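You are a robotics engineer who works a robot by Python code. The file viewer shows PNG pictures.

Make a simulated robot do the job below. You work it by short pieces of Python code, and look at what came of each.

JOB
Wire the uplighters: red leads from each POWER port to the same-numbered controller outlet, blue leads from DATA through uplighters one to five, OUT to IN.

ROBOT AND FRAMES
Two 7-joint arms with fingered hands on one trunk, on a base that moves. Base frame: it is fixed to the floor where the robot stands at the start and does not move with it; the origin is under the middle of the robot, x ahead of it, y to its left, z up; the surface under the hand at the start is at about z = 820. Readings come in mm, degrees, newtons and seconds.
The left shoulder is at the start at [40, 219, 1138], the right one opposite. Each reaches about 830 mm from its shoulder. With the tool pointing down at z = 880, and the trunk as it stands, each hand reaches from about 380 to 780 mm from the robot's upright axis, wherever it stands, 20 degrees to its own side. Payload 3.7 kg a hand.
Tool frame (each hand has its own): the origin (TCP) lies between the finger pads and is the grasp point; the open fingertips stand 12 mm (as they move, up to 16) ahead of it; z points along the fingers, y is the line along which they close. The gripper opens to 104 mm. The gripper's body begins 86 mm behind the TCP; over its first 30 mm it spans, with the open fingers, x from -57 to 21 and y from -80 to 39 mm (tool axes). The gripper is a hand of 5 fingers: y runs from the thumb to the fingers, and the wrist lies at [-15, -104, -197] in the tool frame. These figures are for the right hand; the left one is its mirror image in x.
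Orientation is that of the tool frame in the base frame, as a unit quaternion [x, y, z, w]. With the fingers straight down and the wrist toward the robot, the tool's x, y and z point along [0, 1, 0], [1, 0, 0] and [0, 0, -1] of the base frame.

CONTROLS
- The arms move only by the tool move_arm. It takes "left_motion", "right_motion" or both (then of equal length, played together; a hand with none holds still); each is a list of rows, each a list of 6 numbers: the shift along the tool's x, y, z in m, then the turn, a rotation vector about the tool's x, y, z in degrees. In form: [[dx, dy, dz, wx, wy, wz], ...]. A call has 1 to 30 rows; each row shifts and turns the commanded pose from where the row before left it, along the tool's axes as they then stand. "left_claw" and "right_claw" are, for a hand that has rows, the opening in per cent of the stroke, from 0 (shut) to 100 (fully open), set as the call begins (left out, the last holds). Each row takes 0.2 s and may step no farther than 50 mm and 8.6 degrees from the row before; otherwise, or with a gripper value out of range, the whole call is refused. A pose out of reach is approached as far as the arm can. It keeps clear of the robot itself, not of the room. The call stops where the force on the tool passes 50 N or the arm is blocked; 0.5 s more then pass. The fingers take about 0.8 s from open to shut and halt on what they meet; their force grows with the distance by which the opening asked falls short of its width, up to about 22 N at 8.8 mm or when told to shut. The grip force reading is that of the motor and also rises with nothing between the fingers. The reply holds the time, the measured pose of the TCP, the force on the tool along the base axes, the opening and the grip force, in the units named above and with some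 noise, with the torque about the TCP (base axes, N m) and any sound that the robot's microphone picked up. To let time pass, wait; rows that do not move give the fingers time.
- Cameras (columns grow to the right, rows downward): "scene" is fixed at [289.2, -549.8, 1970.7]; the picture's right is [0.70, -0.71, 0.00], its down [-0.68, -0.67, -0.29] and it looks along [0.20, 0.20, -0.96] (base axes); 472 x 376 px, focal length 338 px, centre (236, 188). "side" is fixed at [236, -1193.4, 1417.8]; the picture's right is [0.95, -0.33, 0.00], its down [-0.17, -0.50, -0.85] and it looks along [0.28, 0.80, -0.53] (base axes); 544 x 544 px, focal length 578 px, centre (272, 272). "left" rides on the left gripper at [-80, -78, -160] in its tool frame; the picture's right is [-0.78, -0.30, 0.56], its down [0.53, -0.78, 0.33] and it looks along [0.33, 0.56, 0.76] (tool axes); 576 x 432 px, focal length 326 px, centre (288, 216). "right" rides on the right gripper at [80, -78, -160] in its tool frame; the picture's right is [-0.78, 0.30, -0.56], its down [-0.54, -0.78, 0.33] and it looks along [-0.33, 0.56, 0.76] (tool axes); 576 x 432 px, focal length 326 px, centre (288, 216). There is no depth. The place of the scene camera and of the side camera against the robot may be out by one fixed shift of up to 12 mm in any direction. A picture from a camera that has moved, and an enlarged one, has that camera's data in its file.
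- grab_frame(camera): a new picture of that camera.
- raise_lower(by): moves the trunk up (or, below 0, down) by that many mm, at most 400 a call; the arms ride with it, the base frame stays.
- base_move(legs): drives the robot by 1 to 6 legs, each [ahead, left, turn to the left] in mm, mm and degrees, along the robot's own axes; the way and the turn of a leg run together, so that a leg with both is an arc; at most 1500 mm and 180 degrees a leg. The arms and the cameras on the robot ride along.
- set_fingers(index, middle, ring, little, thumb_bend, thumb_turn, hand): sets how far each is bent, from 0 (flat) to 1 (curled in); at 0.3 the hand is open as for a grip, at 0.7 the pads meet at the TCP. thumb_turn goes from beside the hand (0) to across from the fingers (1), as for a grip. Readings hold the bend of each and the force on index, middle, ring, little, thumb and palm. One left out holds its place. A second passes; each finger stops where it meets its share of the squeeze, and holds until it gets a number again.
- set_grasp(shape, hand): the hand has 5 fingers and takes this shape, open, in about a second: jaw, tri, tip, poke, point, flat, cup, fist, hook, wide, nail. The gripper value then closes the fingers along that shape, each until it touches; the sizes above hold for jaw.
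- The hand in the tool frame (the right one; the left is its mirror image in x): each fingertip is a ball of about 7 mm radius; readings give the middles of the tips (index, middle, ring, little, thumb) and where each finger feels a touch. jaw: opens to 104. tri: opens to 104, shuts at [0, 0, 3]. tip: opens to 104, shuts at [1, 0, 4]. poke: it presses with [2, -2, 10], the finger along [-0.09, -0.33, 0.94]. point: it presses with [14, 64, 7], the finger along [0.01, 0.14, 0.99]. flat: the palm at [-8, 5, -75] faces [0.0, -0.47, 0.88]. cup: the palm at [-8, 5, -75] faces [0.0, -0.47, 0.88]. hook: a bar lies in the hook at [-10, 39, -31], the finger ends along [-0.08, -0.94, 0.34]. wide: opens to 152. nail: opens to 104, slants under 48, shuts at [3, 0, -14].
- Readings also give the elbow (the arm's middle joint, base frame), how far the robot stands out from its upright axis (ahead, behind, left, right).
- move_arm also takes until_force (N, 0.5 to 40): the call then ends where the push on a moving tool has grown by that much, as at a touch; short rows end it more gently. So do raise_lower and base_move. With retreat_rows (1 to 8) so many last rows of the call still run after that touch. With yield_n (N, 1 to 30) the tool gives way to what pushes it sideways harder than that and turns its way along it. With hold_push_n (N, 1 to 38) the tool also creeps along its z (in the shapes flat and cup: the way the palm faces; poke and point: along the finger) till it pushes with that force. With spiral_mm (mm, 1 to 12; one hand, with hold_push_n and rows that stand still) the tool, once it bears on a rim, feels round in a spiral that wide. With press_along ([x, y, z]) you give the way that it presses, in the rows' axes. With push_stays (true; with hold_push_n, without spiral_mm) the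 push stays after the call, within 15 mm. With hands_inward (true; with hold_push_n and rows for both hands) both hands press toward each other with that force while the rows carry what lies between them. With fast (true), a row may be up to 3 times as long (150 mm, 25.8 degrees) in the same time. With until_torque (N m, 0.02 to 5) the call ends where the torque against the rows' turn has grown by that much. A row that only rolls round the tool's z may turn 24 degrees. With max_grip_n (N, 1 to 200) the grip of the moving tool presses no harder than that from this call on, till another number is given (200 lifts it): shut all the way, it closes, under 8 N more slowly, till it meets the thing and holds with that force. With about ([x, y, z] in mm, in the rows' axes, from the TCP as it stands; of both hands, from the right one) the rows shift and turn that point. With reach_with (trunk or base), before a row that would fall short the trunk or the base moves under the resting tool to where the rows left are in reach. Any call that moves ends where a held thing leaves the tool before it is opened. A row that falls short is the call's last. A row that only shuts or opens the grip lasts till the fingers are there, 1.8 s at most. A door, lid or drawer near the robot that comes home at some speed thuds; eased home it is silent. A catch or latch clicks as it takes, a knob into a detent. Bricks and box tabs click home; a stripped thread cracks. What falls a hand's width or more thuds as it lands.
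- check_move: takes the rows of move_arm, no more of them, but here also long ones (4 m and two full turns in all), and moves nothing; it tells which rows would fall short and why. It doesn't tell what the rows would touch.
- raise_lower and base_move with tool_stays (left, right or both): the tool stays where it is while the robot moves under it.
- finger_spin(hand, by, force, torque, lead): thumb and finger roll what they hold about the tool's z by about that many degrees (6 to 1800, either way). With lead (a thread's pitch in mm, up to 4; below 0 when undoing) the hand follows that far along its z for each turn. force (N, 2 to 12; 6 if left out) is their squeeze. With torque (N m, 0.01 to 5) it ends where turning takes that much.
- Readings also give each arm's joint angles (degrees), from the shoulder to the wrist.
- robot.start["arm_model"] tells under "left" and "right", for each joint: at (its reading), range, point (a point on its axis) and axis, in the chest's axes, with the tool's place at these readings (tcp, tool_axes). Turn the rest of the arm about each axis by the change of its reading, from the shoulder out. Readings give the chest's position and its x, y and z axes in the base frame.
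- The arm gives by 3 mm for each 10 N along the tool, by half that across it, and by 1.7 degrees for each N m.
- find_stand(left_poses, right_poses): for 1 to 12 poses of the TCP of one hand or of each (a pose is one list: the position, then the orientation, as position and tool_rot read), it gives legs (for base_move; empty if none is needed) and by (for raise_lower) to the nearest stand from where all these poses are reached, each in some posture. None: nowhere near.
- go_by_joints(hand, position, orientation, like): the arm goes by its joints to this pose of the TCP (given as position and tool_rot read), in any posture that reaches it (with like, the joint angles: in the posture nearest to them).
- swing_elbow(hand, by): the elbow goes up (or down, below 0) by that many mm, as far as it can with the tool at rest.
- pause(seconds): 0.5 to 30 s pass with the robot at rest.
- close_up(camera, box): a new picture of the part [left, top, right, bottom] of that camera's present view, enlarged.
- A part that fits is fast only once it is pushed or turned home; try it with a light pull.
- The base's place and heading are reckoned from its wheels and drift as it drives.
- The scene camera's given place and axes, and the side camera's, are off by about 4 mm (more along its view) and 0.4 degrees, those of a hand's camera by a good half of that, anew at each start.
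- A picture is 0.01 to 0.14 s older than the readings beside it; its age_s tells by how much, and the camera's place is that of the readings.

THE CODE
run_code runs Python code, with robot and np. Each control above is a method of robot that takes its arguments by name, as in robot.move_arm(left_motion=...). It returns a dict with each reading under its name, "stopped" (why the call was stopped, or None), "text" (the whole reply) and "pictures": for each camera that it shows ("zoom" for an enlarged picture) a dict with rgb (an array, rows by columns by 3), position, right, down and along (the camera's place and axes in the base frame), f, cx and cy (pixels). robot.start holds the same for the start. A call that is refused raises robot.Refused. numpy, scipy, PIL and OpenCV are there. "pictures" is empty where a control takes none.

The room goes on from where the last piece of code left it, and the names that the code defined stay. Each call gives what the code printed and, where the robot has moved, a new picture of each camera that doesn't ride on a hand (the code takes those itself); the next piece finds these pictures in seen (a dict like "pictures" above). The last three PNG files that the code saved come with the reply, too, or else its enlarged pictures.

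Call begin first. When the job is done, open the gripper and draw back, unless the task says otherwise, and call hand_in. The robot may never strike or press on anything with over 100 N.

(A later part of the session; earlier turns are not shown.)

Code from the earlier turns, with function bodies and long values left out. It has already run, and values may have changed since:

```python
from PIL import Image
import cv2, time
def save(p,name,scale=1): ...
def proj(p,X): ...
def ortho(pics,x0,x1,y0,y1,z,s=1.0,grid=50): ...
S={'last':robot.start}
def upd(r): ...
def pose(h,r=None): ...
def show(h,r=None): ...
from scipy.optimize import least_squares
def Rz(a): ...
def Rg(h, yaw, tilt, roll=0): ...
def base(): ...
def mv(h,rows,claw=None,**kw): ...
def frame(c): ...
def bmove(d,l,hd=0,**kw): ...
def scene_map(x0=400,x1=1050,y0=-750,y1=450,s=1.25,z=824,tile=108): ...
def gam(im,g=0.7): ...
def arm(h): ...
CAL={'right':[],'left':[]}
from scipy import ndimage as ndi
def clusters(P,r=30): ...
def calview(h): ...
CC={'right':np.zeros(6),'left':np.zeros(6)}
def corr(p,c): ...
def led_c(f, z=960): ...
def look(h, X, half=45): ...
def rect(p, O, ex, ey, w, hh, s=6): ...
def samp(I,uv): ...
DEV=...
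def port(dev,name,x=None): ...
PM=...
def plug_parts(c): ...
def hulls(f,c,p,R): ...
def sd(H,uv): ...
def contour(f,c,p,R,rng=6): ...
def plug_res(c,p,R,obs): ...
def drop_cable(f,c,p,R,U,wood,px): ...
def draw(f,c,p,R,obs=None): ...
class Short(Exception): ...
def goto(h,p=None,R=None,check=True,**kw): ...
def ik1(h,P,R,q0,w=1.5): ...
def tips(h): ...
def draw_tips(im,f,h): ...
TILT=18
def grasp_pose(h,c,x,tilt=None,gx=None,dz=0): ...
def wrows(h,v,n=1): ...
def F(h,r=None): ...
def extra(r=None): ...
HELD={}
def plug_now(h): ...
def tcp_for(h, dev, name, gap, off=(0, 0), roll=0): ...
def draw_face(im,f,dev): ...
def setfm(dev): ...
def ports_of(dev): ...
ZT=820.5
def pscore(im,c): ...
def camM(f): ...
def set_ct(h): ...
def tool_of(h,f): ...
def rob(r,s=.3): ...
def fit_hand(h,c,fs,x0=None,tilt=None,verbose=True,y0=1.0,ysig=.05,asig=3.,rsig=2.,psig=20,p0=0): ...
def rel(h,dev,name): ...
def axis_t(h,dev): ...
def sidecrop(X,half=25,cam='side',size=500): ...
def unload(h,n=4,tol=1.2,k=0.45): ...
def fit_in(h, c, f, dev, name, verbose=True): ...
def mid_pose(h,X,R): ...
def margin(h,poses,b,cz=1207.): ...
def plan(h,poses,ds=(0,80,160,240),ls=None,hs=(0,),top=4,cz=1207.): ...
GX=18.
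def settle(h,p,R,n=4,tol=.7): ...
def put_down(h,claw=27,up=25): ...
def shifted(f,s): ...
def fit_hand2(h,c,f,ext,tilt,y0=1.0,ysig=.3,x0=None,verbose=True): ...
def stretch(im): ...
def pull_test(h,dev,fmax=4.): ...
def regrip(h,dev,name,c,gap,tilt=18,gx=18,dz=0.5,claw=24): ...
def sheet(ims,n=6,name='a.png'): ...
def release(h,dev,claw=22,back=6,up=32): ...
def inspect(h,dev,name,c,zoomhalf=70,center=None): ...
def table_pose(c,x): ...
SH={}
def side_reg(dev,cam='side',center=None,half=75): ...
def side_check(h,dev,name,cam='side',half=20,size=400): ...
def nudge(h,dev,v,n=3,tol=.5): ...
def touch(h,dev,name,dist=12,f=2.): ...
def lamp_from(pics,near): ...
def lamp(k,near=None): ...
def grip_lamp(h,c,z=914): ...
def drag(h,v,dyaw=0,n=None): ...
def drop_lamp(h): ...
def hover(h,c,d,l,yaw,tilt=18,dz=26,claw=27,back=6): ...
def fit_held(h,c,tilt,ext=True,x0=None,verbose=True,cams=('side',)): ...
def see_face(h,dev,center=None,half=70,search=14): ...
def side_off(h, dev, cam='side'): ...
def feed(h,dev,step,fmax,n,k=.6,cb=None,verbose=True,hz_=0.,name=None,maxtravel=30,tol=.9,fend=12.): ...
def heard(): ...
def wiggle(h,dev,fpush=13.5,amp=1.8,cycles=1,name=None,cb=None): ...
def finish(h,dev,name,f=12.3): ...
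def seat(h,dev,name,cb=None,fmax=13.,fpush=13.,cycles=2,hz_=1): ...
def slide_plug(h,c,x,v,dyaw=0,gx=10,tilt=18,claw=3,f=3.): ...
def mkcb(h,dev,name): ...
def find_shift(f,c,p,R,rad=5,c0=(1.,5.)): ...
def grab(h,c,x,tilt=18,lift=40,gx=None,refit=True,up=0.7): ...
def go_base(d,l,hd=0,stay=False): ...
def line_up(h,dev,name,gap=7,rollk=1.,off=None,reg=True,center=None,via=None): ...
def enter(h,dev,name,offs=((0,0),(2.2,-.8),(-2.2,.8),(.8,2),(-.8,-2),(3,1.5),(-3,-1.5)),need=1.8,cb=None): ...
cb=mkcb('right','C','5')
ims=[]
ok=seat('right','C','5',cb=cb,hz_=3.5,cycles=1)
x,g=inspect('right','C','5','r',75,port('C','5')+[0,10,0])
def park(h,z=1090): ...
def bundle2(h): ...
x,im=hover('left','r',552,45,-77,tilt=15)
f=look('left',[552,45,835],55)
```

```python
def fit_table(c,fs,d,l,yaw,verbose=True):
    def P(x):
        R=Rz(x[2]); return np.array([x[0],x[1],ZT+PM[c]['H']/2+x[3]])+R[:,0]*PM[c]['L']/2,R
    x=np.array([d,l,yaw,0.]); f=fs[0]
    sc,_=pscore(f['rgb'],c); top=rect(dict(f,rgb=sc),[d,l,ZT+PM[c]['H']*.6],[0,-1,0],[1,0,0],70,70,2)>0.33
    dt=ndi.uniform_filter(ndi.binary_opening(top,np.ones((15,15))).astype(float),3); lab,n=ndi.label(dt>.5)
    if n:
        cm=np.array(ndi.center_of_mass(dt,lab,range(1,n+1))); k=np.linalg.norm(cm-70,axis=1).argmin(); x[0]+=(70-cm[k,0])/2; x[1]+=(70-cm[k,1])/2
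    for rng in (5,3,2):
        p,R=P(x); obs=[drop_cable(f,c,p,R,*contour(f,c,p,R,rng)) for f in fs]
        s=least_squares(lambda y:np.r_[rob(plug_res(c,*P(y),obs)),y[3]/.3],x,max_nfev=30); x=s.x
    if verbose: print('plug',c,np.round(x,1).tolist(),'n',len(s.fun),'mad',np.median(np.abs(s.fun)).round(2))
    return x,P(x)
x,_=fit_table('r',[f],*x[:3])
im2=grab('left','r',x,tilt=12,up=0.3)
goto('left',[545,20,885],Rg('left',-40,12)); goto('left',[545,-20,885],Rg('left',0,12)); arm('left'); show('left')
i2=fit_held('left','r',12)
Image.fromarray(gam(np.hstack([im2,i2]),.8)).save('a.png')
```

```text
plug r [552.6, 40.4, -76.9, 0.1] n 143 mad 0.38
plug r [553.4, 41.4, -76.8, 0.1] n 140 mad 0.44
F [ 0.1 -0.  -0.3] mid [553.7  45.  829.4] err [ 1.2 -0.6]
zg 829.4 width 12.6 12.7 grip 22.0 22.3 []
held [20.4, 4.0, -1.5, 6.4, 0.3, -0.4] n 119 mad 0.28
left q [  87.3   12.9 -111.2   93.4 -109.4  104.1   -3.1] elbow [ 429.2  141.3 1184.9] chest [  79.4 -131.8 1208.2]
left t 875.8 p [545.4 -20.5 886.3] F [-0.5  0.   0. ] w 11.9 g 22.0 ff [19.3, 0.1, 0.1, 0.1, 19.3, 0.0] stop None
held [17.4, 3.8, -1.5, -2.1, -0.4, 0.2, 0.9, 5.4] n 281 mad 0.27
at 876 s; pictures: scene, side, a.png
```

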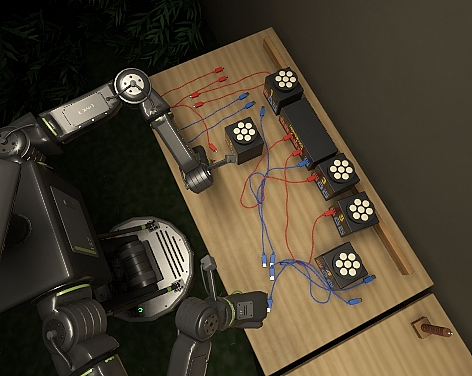

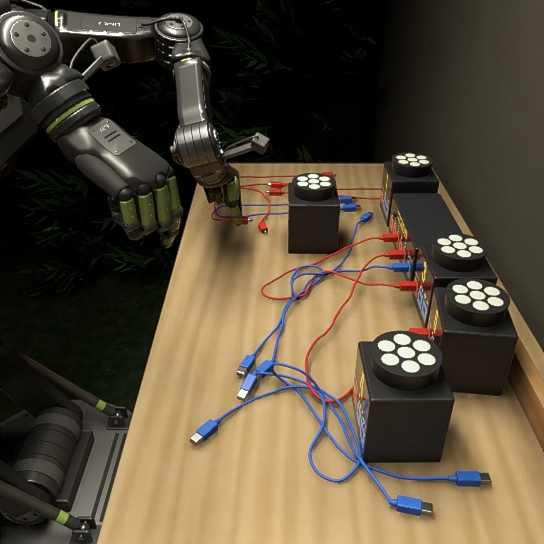

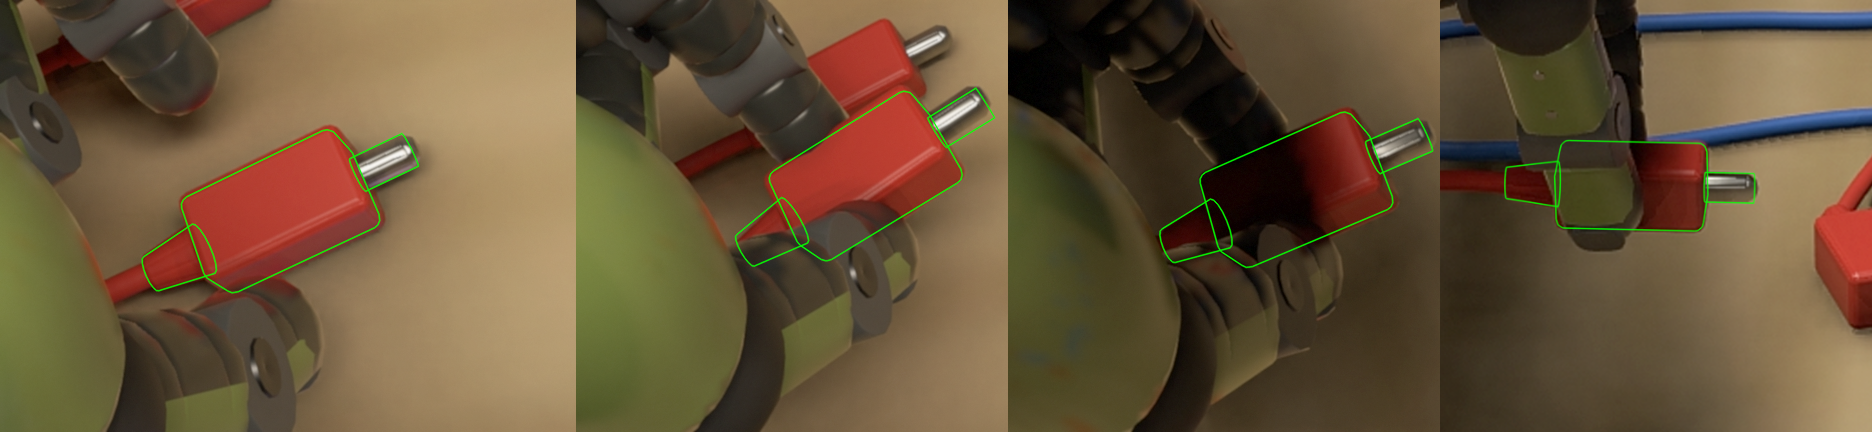

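```python
def use(h):
    k=1.0 if h=='right' else 1.022
    PM['r'].update(L=27.3*k,W=14.2*k,H=12.1*k); PM['b'].update(L=27.5*k,W=14.2*k,H=12.1*k)
use('left')
def side_off(h,dev,cam='side'):
    if HELD[h].get('sh') is None: return np.zeros(2)
    dv=HELD[h]['sh'][1]-SH[cam][1]; f=frame(cam); up=-np.array(f['down'])
    u=np.array([0,.42,.9]) if h=='right' else np.array([0,-.2,.98]); o=-dv*u/(up@Rz(DEV[dev][3])@u); print('side asks',o[1:]); return o[1:]
bmove(90,-280,0); show('left')
goto('left',[600,-150,890],Rg('left',0,12)); bmove(230,-330,0,tool_stays='left'); arm('left')
goto('left',[740,-150,900],Rg('left',-20,12)); show('left')
i1=see_face('left','C',port('C','5')+[0,0,0],80)
goto('left',[785,-140,895],Rg('left',0,12)); i2=fit_held('left','r',12,x0=HELD['left']['x']); arm('left')
Image.fromarray(np.hstack([gam(i2,.8),i1])).save('a.png')
```

```text
base [  91.5 -280.2    0.4] None
left t 878.9 p [ 560.2 -174.4  886.6] F [-0.1 -0.1 -0.1] w 11.9 g 22.1 ff [19.5, 0.1, 0.0, 0.0, 19.3, 0.0] stop None
base [ 230.2 -332.7    0.2] None
left q [  90.9   26.9 -117.9  121.9 -109.4  104.8   12.7] elbow [ 564.6   11.6 1203.7] chest [ 232.5 -334.7 1206.7]
goto short left [ 2.9 -1.   1.7] 0.2 []
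left t 885.0 p [ 742.9 -151.   901.7] F [-0.4  0.9 -1.3] w 11.9 g 22.2 ff [19.3, 0.0, 0.0, 0.0, 19.2, 0.0] stop None
face C [863.99, -45.61, 858.11, -0.01] n 135 mad 0.2
held [18.9, 3.7, -1.5, -2.6, 1.6, -2.2, 2.9, 7.2] n 299 mad 0.18
left q [  92.4   19.8 -117.6   81.7 -109.8   92.8  -19.9] elbow [ 576.6  -26.2 1214.3] chest [ 233.5 -333.8 1208.4]
at 886 s; pictures: scene, side, a.png
```

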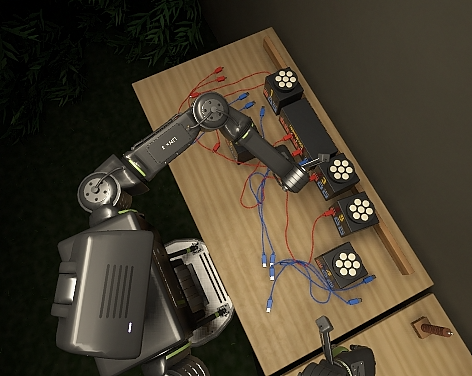

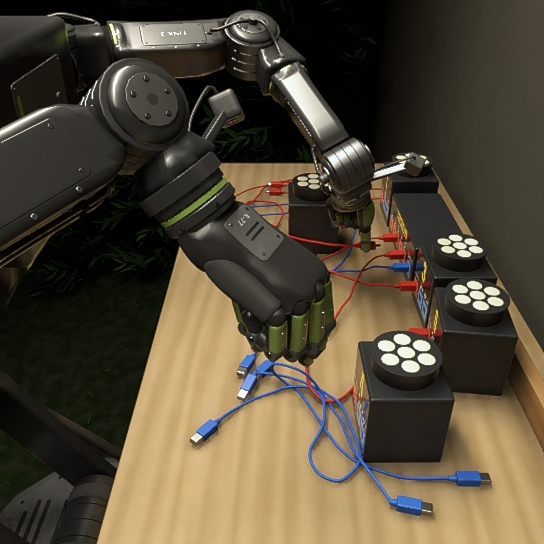

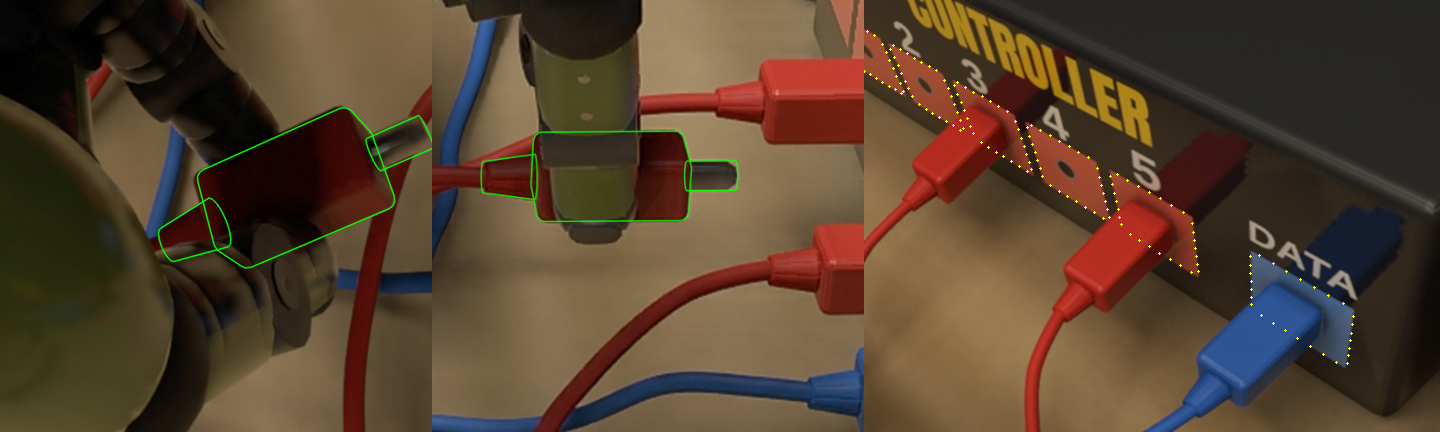

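```python
def line_up(h,dev,name,gap=7,rollk=1.,off=None,reg=True,center=None,via=()):
    i3=side_reg(dev,center=center) if reg else None
    if off is None: off=side_off(h,dev)
    p,R=tcp_for(h,dev,name,gap,off=off,roll=HELD[h]['x'][5]*(1-rollk))
    for i,v in enumerate(list(via)+[[0,0,0]]):
        if len(via):
            r=goto(h,p+np.array(v),R,step=6,until_force=4)
            if r['stopped']: raise Exception('touched on the way')
    print('settle',settle(h,p,R),'rel',rel(h,dev,name),'F',F(h)); S['off']=np.array(off); return side_check(h,dev,name,size=432)
i4=line_up('left','C','4',center=port('C','4'),via=([-2,-55,35],[-2,0,35]))
Image.fromarray(np.hstack([i4,gam(look('left',pose('left')[0]+[10,0,0],55)['rgb'])])).save('a.png')
```

```text
reg side C [2.4 4.5] n 102 mad 0.37
side asks [ 0.8 -3.7]
goto short left [-1.8  2.1 -2.1] 0.6 []
settle [-0.8  1.1  0.5] rel [-7.8  1.8 -3.3] F [-0.1 -0.4  0.2]
at 895 s; pictures: scene, side, a.png
```

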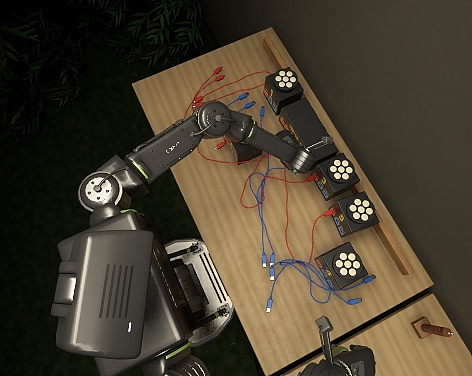

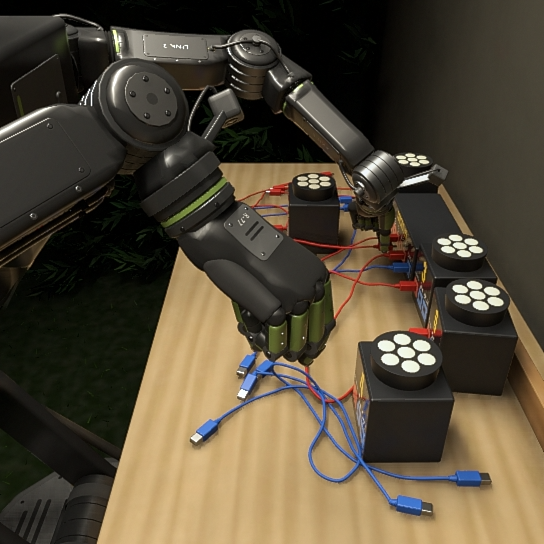

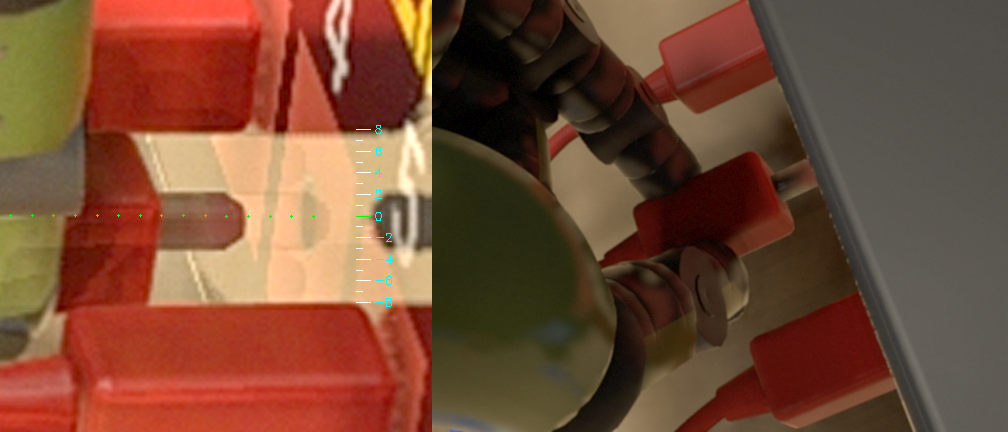

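```python
ims=[]; cb=mkcb('left','C','4'); nudge('left','C',[0,0,.4],n=1)
ok=enter('left','C','4',offs=((0,0),),cb=cb,need=1.2); print(ok)
if ok: ok=seat('left','C','4',cb=cb,cycles=1); print(ok)
show('left'); sheet(ims[:1]+ims[-7:],8)
```

```text
try (0, 0) end [ 2.7  1.5 -2.  -4.8  0.3  0.8] max 2.7
True
feed 8 snap False
[[  3.4   1.9  -3.4  -5.3  -0.1   0.7]
 [  4.8   2.2  -2.   -7.2  -0.9   0.9]
 [  5.7   1.8  -2.6  -9.8   0.3   1.5]
 [  6.3   1.3  -0.7 -12.2   0.8   0.1]]
[ 0.  -1.8] [ 9.2  1.1 -3.3] [-8.5 -0.1  1. ] ['heard: snap']
finish [  9.2   0.7  -1.9 -13.1   0.2   0.4]
True
left t 914.8 p [844.8 -81.8 861.5] F [-13.8   1.3  -0.6] w 11.7 g 22.0 ff [19.6, 0.1, 0.1, 0.1, 18.7, 0.0] stop None
at 915 s; pictures: scene, side, a.png
```

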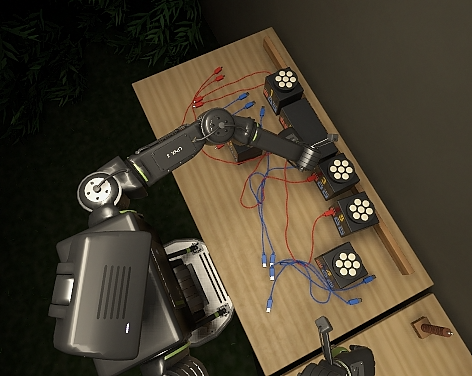

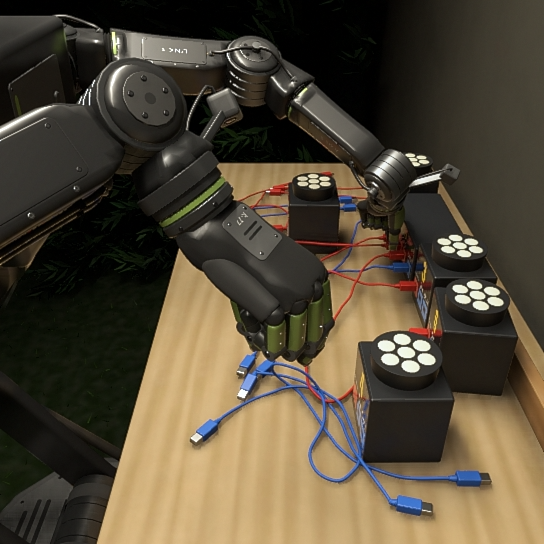

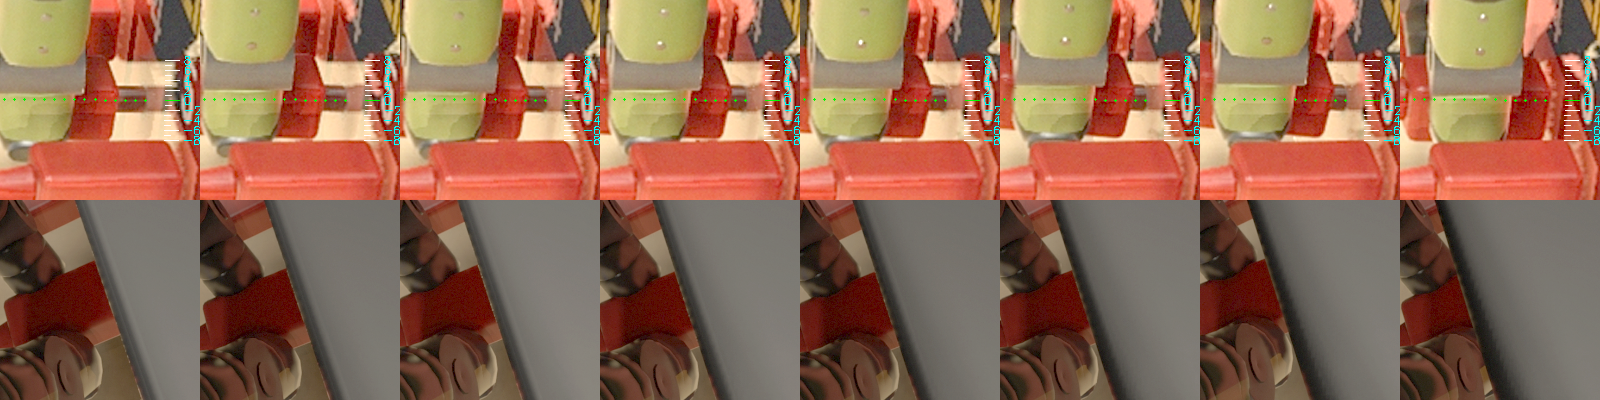

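```python
release('left','C',claw=17,back=2,up=38); goto('left',pose('left')[0]+[-8,-60,5],step=10); goto('left',[750,-150,905],Rg('left',-20,12),claw=27)
x,g=inspect('left','C','4','r',80,port('C','5'))
park('left'); bmove(0,-130,0); save(g,'b.png'); Image.fromarray(scene_map()).save('a.png')
```

```text
face C [864.12, -45.14, 856.62, 0.07] n 125 mad 0.19
in port C 4 gap,l,z,yaw,pitch,roll [0.1, -0.1, -0.0, 1.8, 0.9, -0.3] n 72 mad 0.1
goto short left [ 0.6  1.8 -2.4] 0.4 []
base [  -1.6 -116.5   -0.2] None
at 932 s; pictures: scene, side, b.png, a.png
```

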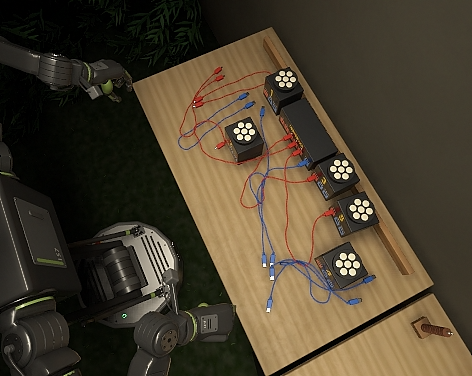

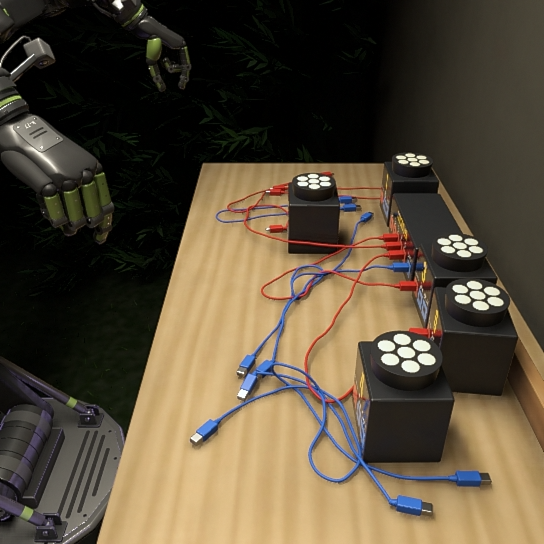

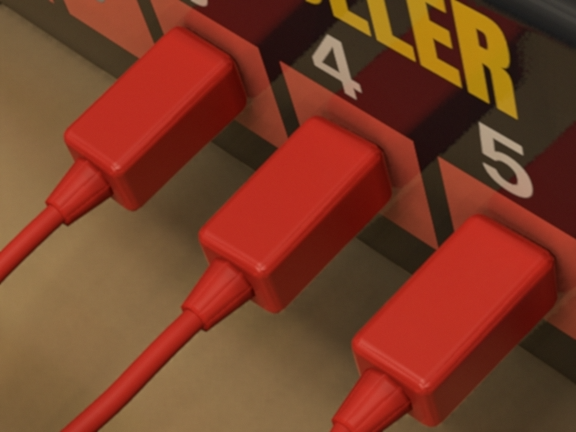

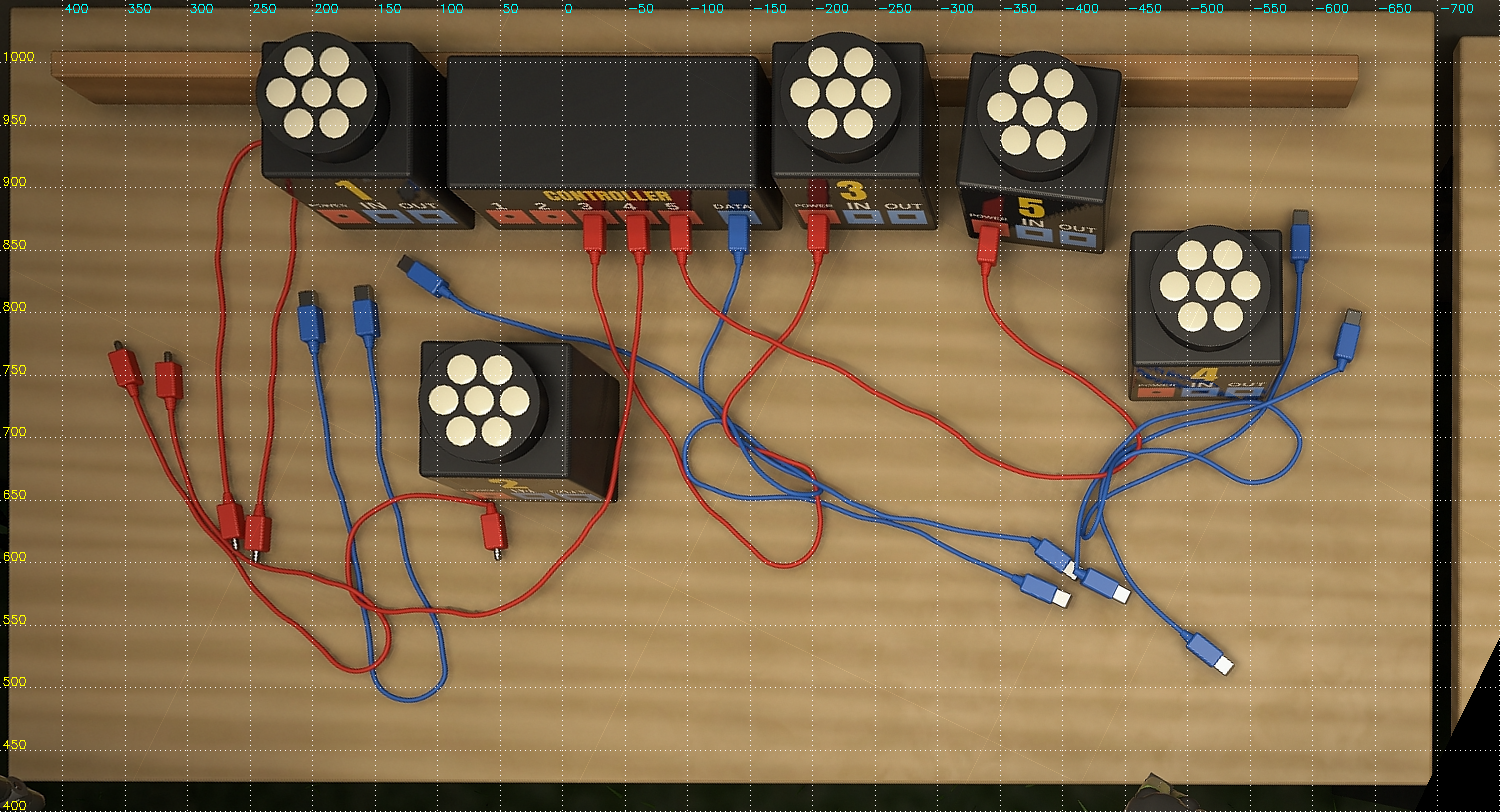

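```python
def smap(x0,x1,y0,y1,s=3,tile=80): return scene_map(x0,x1,y0,y1,s,824,tile)
Image.fromarray(smap(470,790,0,390,3)).save('a.png'); Image.fromarray(smap(490,780,-660,-330,3)).save('b.png')
```

```text
at 932 s; pictures: a.png, b.png
```

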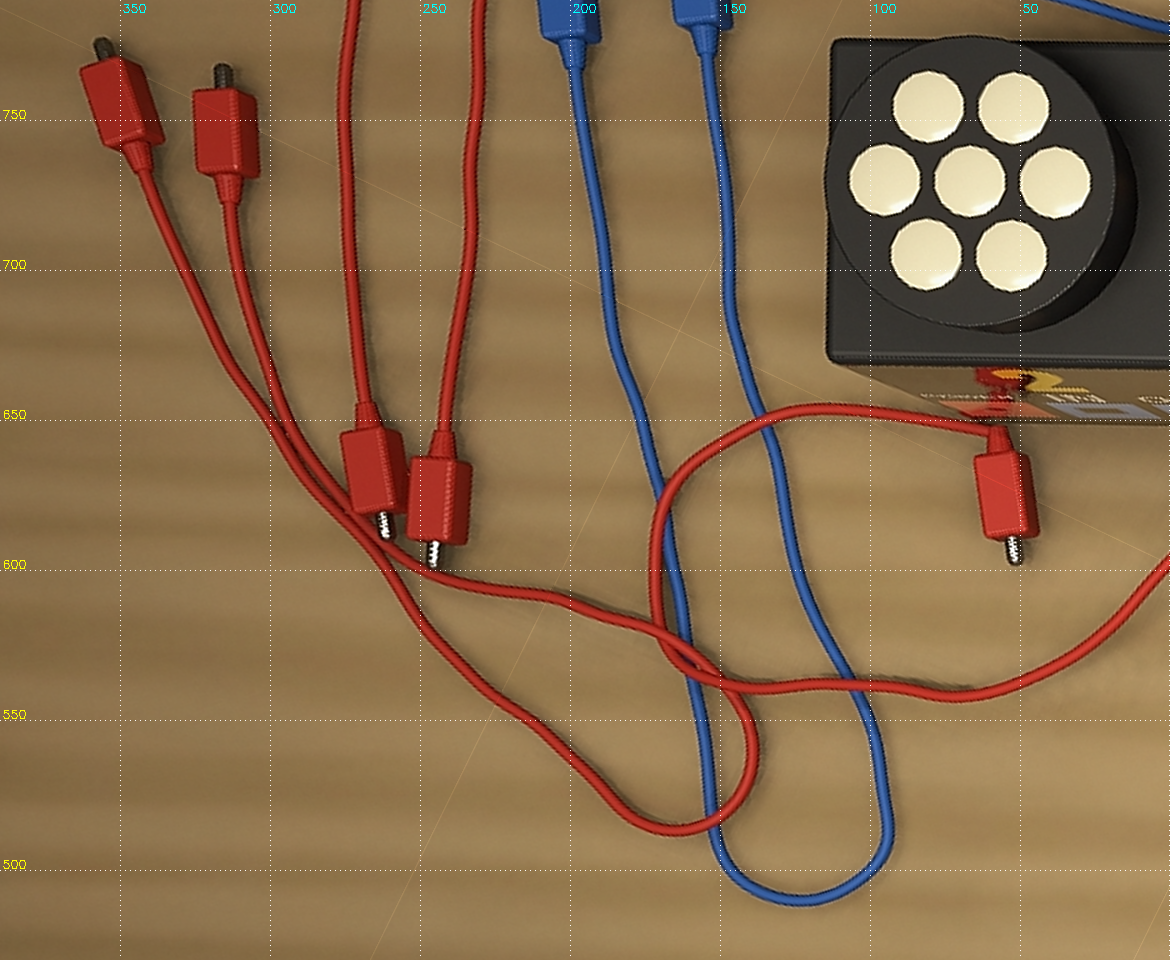

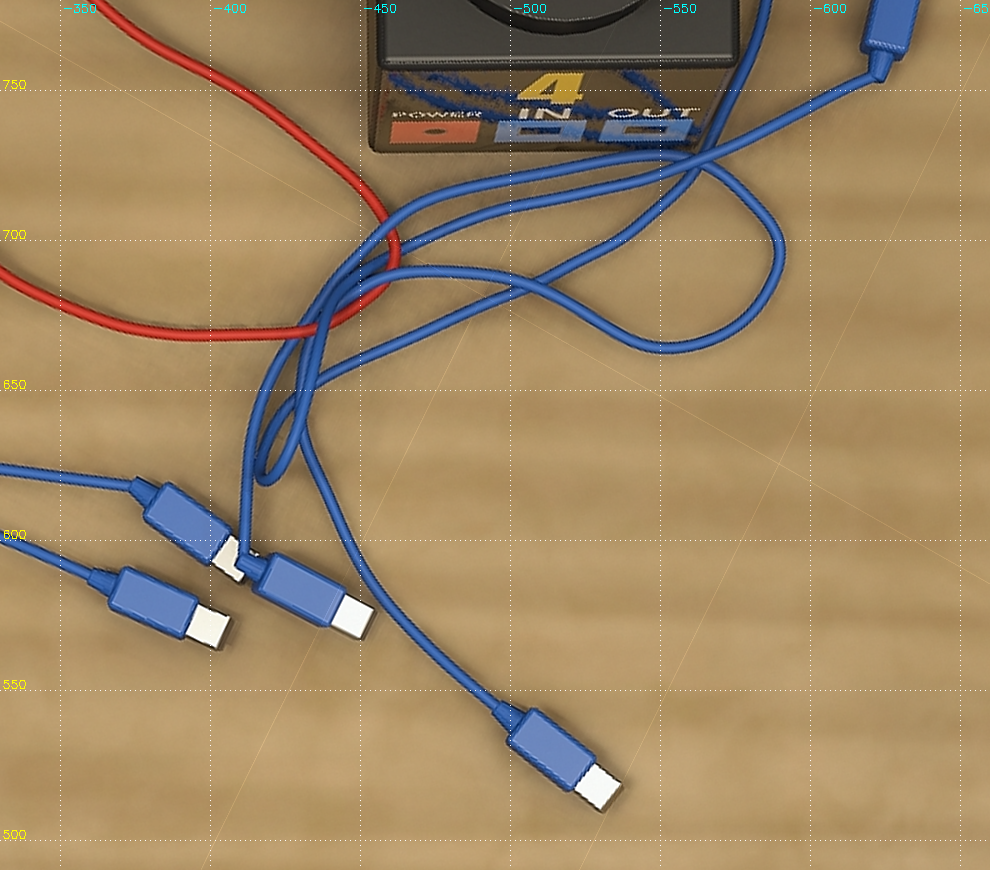

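```python
S['rev']=False
def grasp_pose(h,c,x,tilt=None,gx=None,dz=0):
    rev=S['rev']; R=Rg(h,x[2]+(180 if rev else 0),TILT if tilt is None else tilt); gx=(14 if rev else GX) if gx is None else gx
    c0=np.array([x[0],x[1],ZT+7.3+dz])+Rz(x[2])[:,0]*(PM[c]['L']/2-gx)
    return c0-R@np.array([0,0,3.6]),R
def hover(h,c,d,l,yaw,tilt=18,dz=26,claw=27,back=6,rev=False):
    use(h); S['rev']=rev; x=np.array([d,l,yaw]); p,R=grasp_pose(h,c,x,tilt,dz=dz); p=p-Rz(yaw+180*rev)[:,0]*back
    z0=pose(h)[0][2]
    if z0>p[2]+25 or np.linalg.norm(pose(h)[0]-p)>40: goto(h,[p[0],p[1],max(p[2]+20,min(z0,p[2]+150))],R,claw=claw)
    r=goto(h,p,R,step=8,claw=claw,until_force=5)
    if r['stopped']: raise Exception('hover touched something')
    f=look(h,[d,l,830],55); x,(pp,RR)=fit_table(c,[f],d,l,yaw); S['px']=x
    return x,draw(f,c,pp,RR)
def grab(h,c,x,tilt=18,lift=40,gx=None,refit=True,up=0.35):
    p,R=grasp_pose(h,c,x,tilt,gx,dz=16); goto(h,p,R)
    f=look(h,[x[0],x[1],826],45)
    if refit:
        x2,(pp,RR)=fit_table(c,[f],*x[:3])
        if np.hypot(*(x2[:2]-x[:2]))>5 or abs(x2[2]-x[2])>6: 
            Image.fromarray(gam(np.hstack([draw(f,c,pp,RR),draw(f,c,*table_pose(c,x))]))).save('a.png'); raise Exception('fits disagree')
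        x=x2
    else: pp,RR=table_pose(c,x)
    p,R=grasp_pose(h,c,x,tilt,gx,dz=6); e=settle(h,p,R,n=2,tol=1.0)
    r=mv(h,wrows(h,[0,0,-9],9),until_force=2.5); r=mv(h,[[0]*6]*2)
    for i in range(4):
        fz=F(h)[2]
        if 0.6<fz<1.8: break
        r=mv(h,wrows(h,[0,0,np.clip((fz-1.2)*0.5,-0.8,1.5)])+[[0]*6]*2)
    if up: r=mv(h,wrows(h,[0,0,up+0.35*F(h)[2]])+[[0]*6]*2)
    mid=pose(h)[0]+pose(h)[1]@[0,0,3.6]; print('F',F(h).round(1),'mid',mid,'err',(pose(h)[0]-p)[:2])
    if mid[2]>ZT+12.5: raise Exception('fingers stand high')
    r=mv(h,[[0]*6]*10,claw=0); w=r[h+'_gripper_width']; g=r[h+'_grip_force']
    r=mv(h,wrows(h,[0,0,lift],max(2,int(lift/8)))); print('width',w,r[h+'_gripper_width'],'grip',g,r[h+'_grip_force'],extra() or '')
    if r[h+'_gripper_width']<4: raise Exception('nothing in the fingers')
    S['held_yaw']=x[2]; S['hand_R']=pose(h)[1]
    return np.hstack([draw(f,c,pp,RR),look(h,pose(h)[0],45)['rgb']])
def lay(h,d,l,yaw,tilt,claw=24,up=40,z=865):
    R=Rg(h,yaw,tilt); p=np.array([d,l,z]); goto(h,[d,l,max(z,pose(h)[0][2])],R); goto(h,p,R); put_down(h,claw,up)
print(margin('left',[([622,48,830],Rg('left',5,15)),([637,198,830],Rg('left',5,15)),([742,305,830],Rg('left',-3,12)),([825,150,860],Rg('left',0,12))],(170,-150,0)))
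bmove(170,-150,0); goto('left',[590,70,1000],Rg('left',5,15)); goto('left',[585,55,900])
x,im=hover('left','r',622,46,186,tilt=18,rev=True,back=14)
Image.fromarray(gam(im,.8)).save('a.png')
```

```text
[20.412828958735133, 24.428806491389125, 34.357366735948744, 34.744334643862175]
base [ 168.9 -156.     0.6] None
goto short left [-1.6 -2.4  2.4] 0.3 []
plug r [623.0, 49.6, 189.1, 0.1] n 158 mad 0.2
at 941 s; pictures: scene, side, a.png
```

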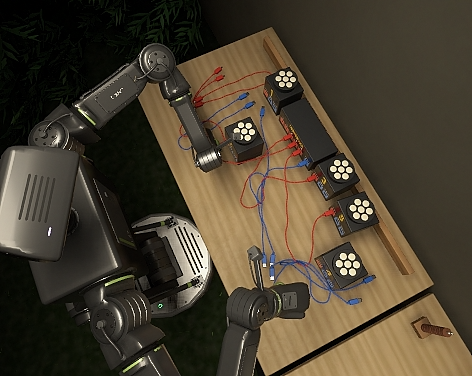

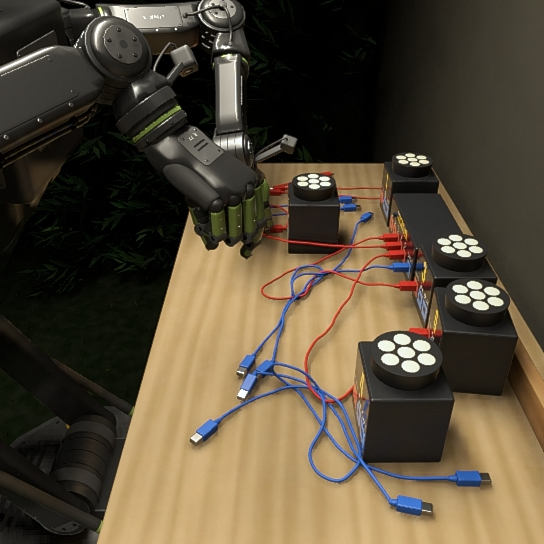

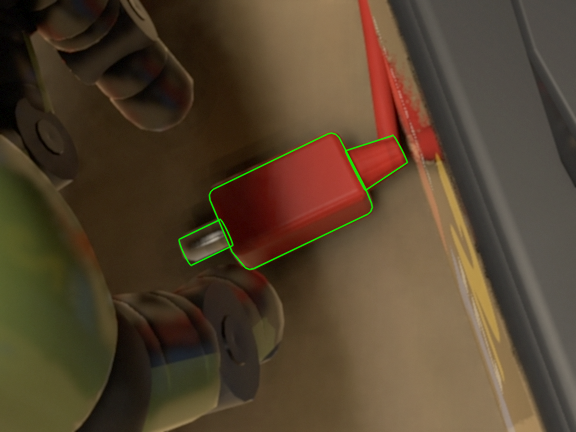

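```python
im2=grab('left','r',x,tilt=18,gx=11,lift=30,refit=False)
goto('left',[605,110,870],Rg('left',5,15)); lay('left',634,198,3,15)
goto('left',[640,260,960],Rg('left',-20,15)); goto('left',[470,330,1010],Rg('left',-50,10))
Image.fromarray(smap(470,880,0,390,2.4)).save('a.png')
```

```text
F [-0.1  0.1  0.4] mid [618.7  49.1 830. ] err [-1.4 -0.1]
width 10.0 10.0 grip 22.2 22.4 
goto short left [-2.6  0.8 -2.3] 0.6 []
at 967 s; pictures: scene, side, a.png
```

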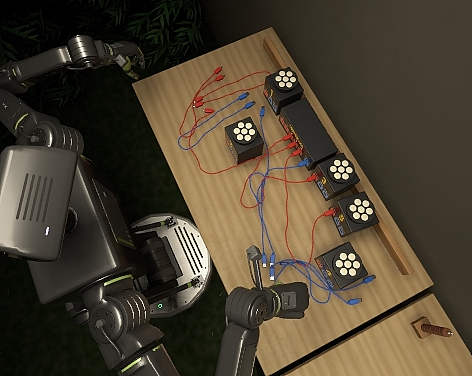

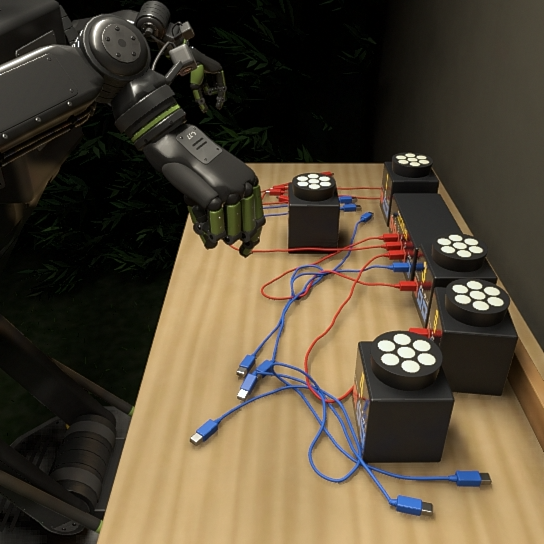

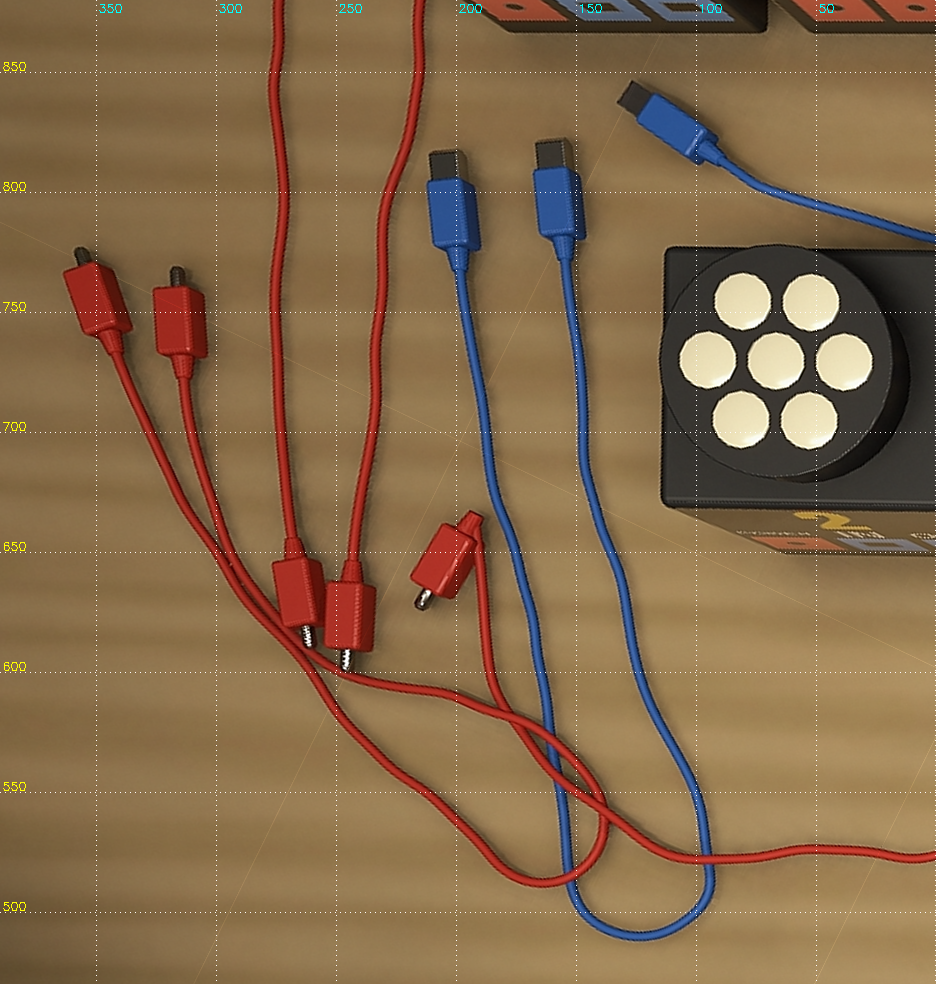

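```python
print(margin('left',[([742,305,830],Rg('left',0,12)),([720,290,1000],Rg('left',0,12)),([775,120,1000],Rg('left',0,12)),([825,23,860],Rg('left',0,10))],(210,-130,0)))
bmove(210,-130,0); goto('left',[600,330,930],Rg('left',-30,15)); f=look('left',[630,280,824],60)
Image.fromarray(np.hstack([f['rgb'],ortho([f],570,690,200,350,824,3.6,20)[:432]])).save('a.png')
```

```text
[32.751994342113505, 20.343812449200996, 20.175682333959088, 24.659492583365093]
base [ 210.9 -126.3    0.1] None
at 970 s; pictures: scene, side, a.png
```

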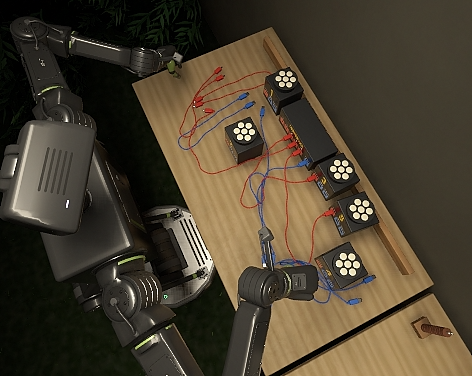

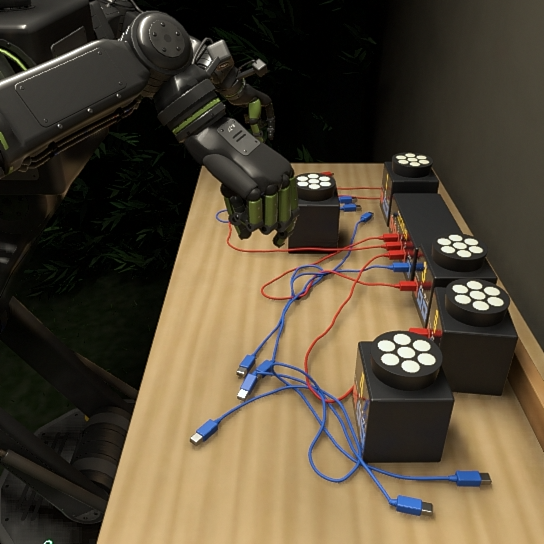

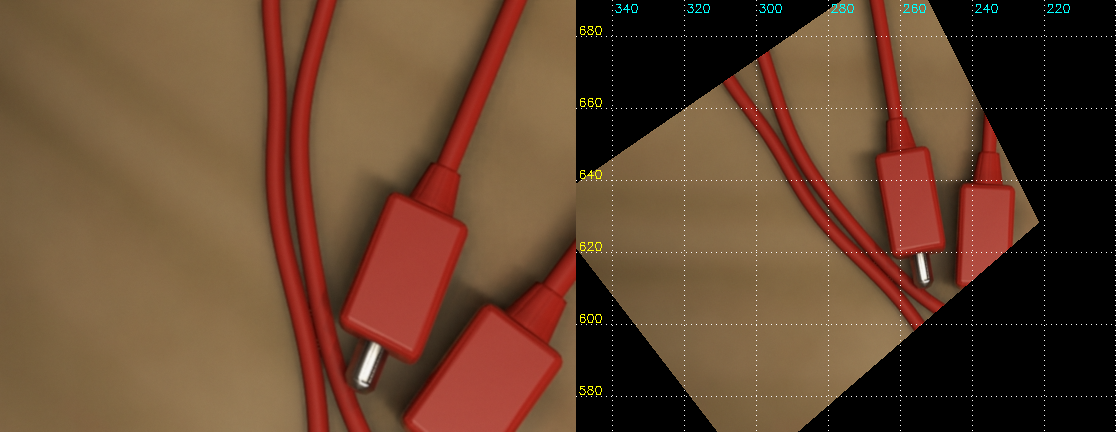

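```python
x,im=hover('left','r',744,307,0,tilt=10,claw=20)
im2=grab('left','r',x,tilt=10,gx=17,lift=40)
for p in [[725,300,940],[705,285,1000],[750,210,1005],[770,140,1000]]:
    goto('left',p,Rg('left',0,10),step=15); print(F('left'))
Image.fromarray(np.hstack([gam(im2,.8),look('side',[680,200,880],200)['rgb'][56:488]])).save('a.png')
```

```text
goto short left [ 3.1 -0.5  2.2] 0.6 []
plug r [744.0, 307.2, 3.6, 0.1] n 165 mad 0.2
plug r [748.3, 308.3, 3.2, 0.1] n 155 mad 0.25
F [-0.  -0.3 -0. ] mid [745.2 309.6 829.4] err [-0.1  1.5]
width 8.2 8.0 grip 22.3 22.6 
goto short left [-4.2  0.3  0.1] 0.2 []
[-0.6  0.1 -0.6]
[ 0.6  0.2 -0.1]
[ 0.3  0.7 -0.1]
[ 0.6 -0.1 -0.1]
at 995 s; pictures: scene, side, a.png
```

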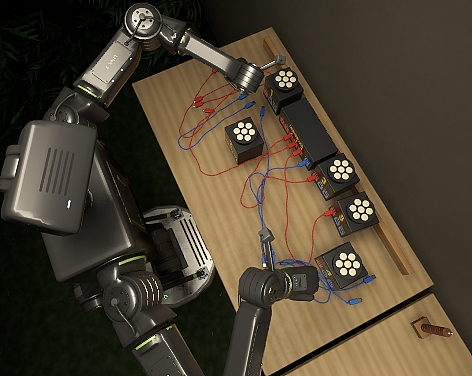

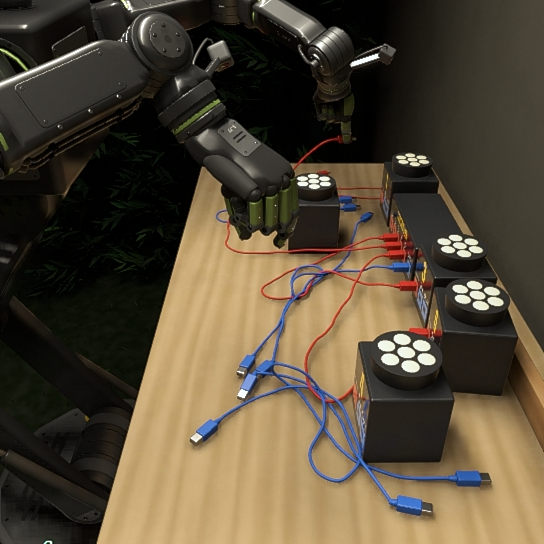

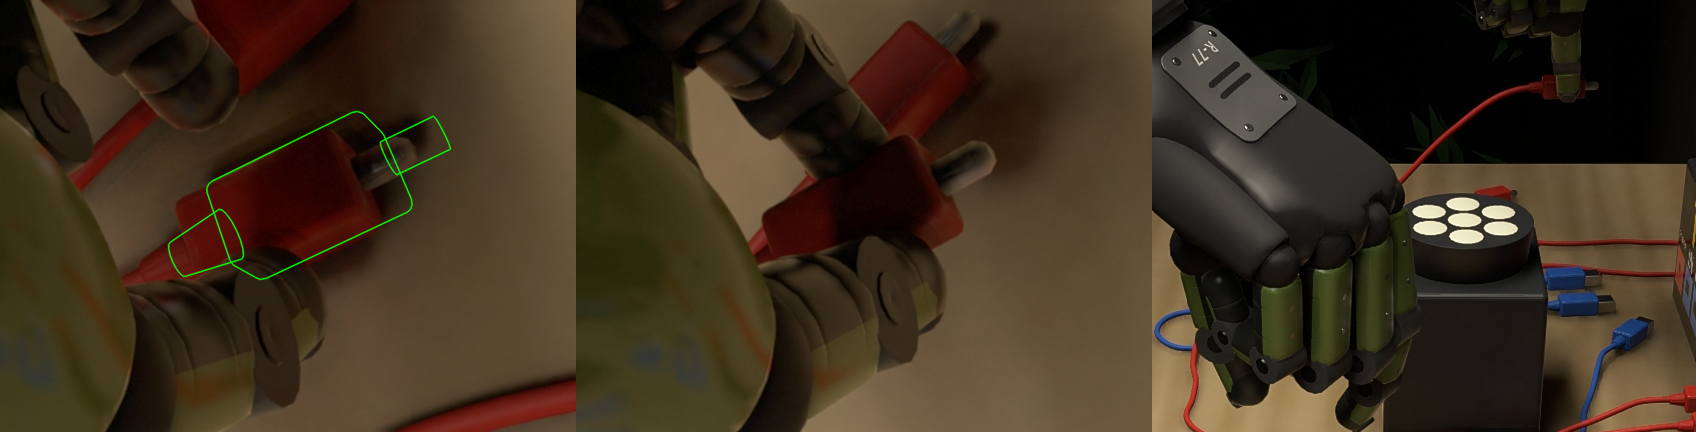

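```python
def contour(f,c,p,R,rng=6):
    sc,im=pscore(f['rgb'],c); Hs=hulls(f,c,p,R); px=f['f']/((p-f['position'])@f['along']); thr=0.33
    if c=='r':
        T=np.zeros(sc.shape,np.uint8); cv2.fillPoly(T,[np.round(Hs[0].points[Hs[0].vertices]).astype(np.int32)],1)
        if T.sum()>50: thr=float(np.clip(0.6*np.percentile(sc[T>0],75),0.33,0.7))
    m=(sc>thr).astype(np.uint8); m=cv2.morphologyEx(m,cv2.MORPH_OPEN,np.ones((3,3),np.uint8))
    cs,_=cv2.findContours(m,cv2.RETR_EXTERNAL,cv2.CHAIN_APPROX_NONE); U=[];N=[]
    for k in cs:
        k=k[:,0].astype(float)+.5
        if len(k)<30: continue
        ks=ndi.gaussian_filter1d(k,2.5,axis=0,mode='wrap'); t=np.roll(ks,-1,0)-np.roll(ks,1,0); t/=np.linalg.norm(t,axis=1,keepdims=True)+1e-9
        st=max(1,int(px*0.7)); U.append(k[::st]); N.append(np.c_[-t[:,1],t[:,0]][::st])
    if not U: return np.zeros((0,2)),np.zeros(0,bool),px
    U=np.concatenate(U);N=np.concatenate(N); Hh,W=m.shape
    ok=(np.minimum(sd(Hs[0],U),sd(Hs[1],U))<rng*px)&(U>3).all(1)&(U<np.array([W,Hh])-3).all(1); U=U[ok];N=N[ok]
    k=max(4.,0.8*px); t=np.linspace(-k,k,17)
    L=U[:,None]+N[:,None]*t[None,:,None]; C=np.stack([samp(im[...,i],L) for i in range(3)],-1)
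    ci,co=C[:,:2].mean(1),C[:,-2:].mean(1); dv=co-ci; a=np.clip(((C-ci[:,None])*dv[:,None]).sum(2)/((dv**2).sum(1)[:,None]+1e-6),0,1)
    U=U+N*(k-a.mean(1)*2*k*17/16+k/16)[:,None]
    wood=(co[:,0]>55)&(co[:,0]>1.15*co[:,1])&(co[:,0]<1.75*co[:,1])&(co[:,1]>1.2*co[:,2])
    return U,wood,px
goto('left',[785,125,915],Rg('left',-35,10),step=15); i1=see_face('left','C',port('C','2'),80)
goto('left',[800,130,900],Rg('left',0,10)); i2=fit_held('left','r',10,x0=[12,2,-1.5,0,0,0])
Image.fromarray(np.hstack([gam(i2,.8),i1])).save('a.png')
```

```text
face C [865.62, -41.82, 856.54, -0.32] n 34 mad 0.08
held [11.9, 1.2, -1.5, 2.0, -1.8, 2.9, 1.3, 4.5] n 307 mad 0.2
at 998 s; pictures: scene, side, a.png
```

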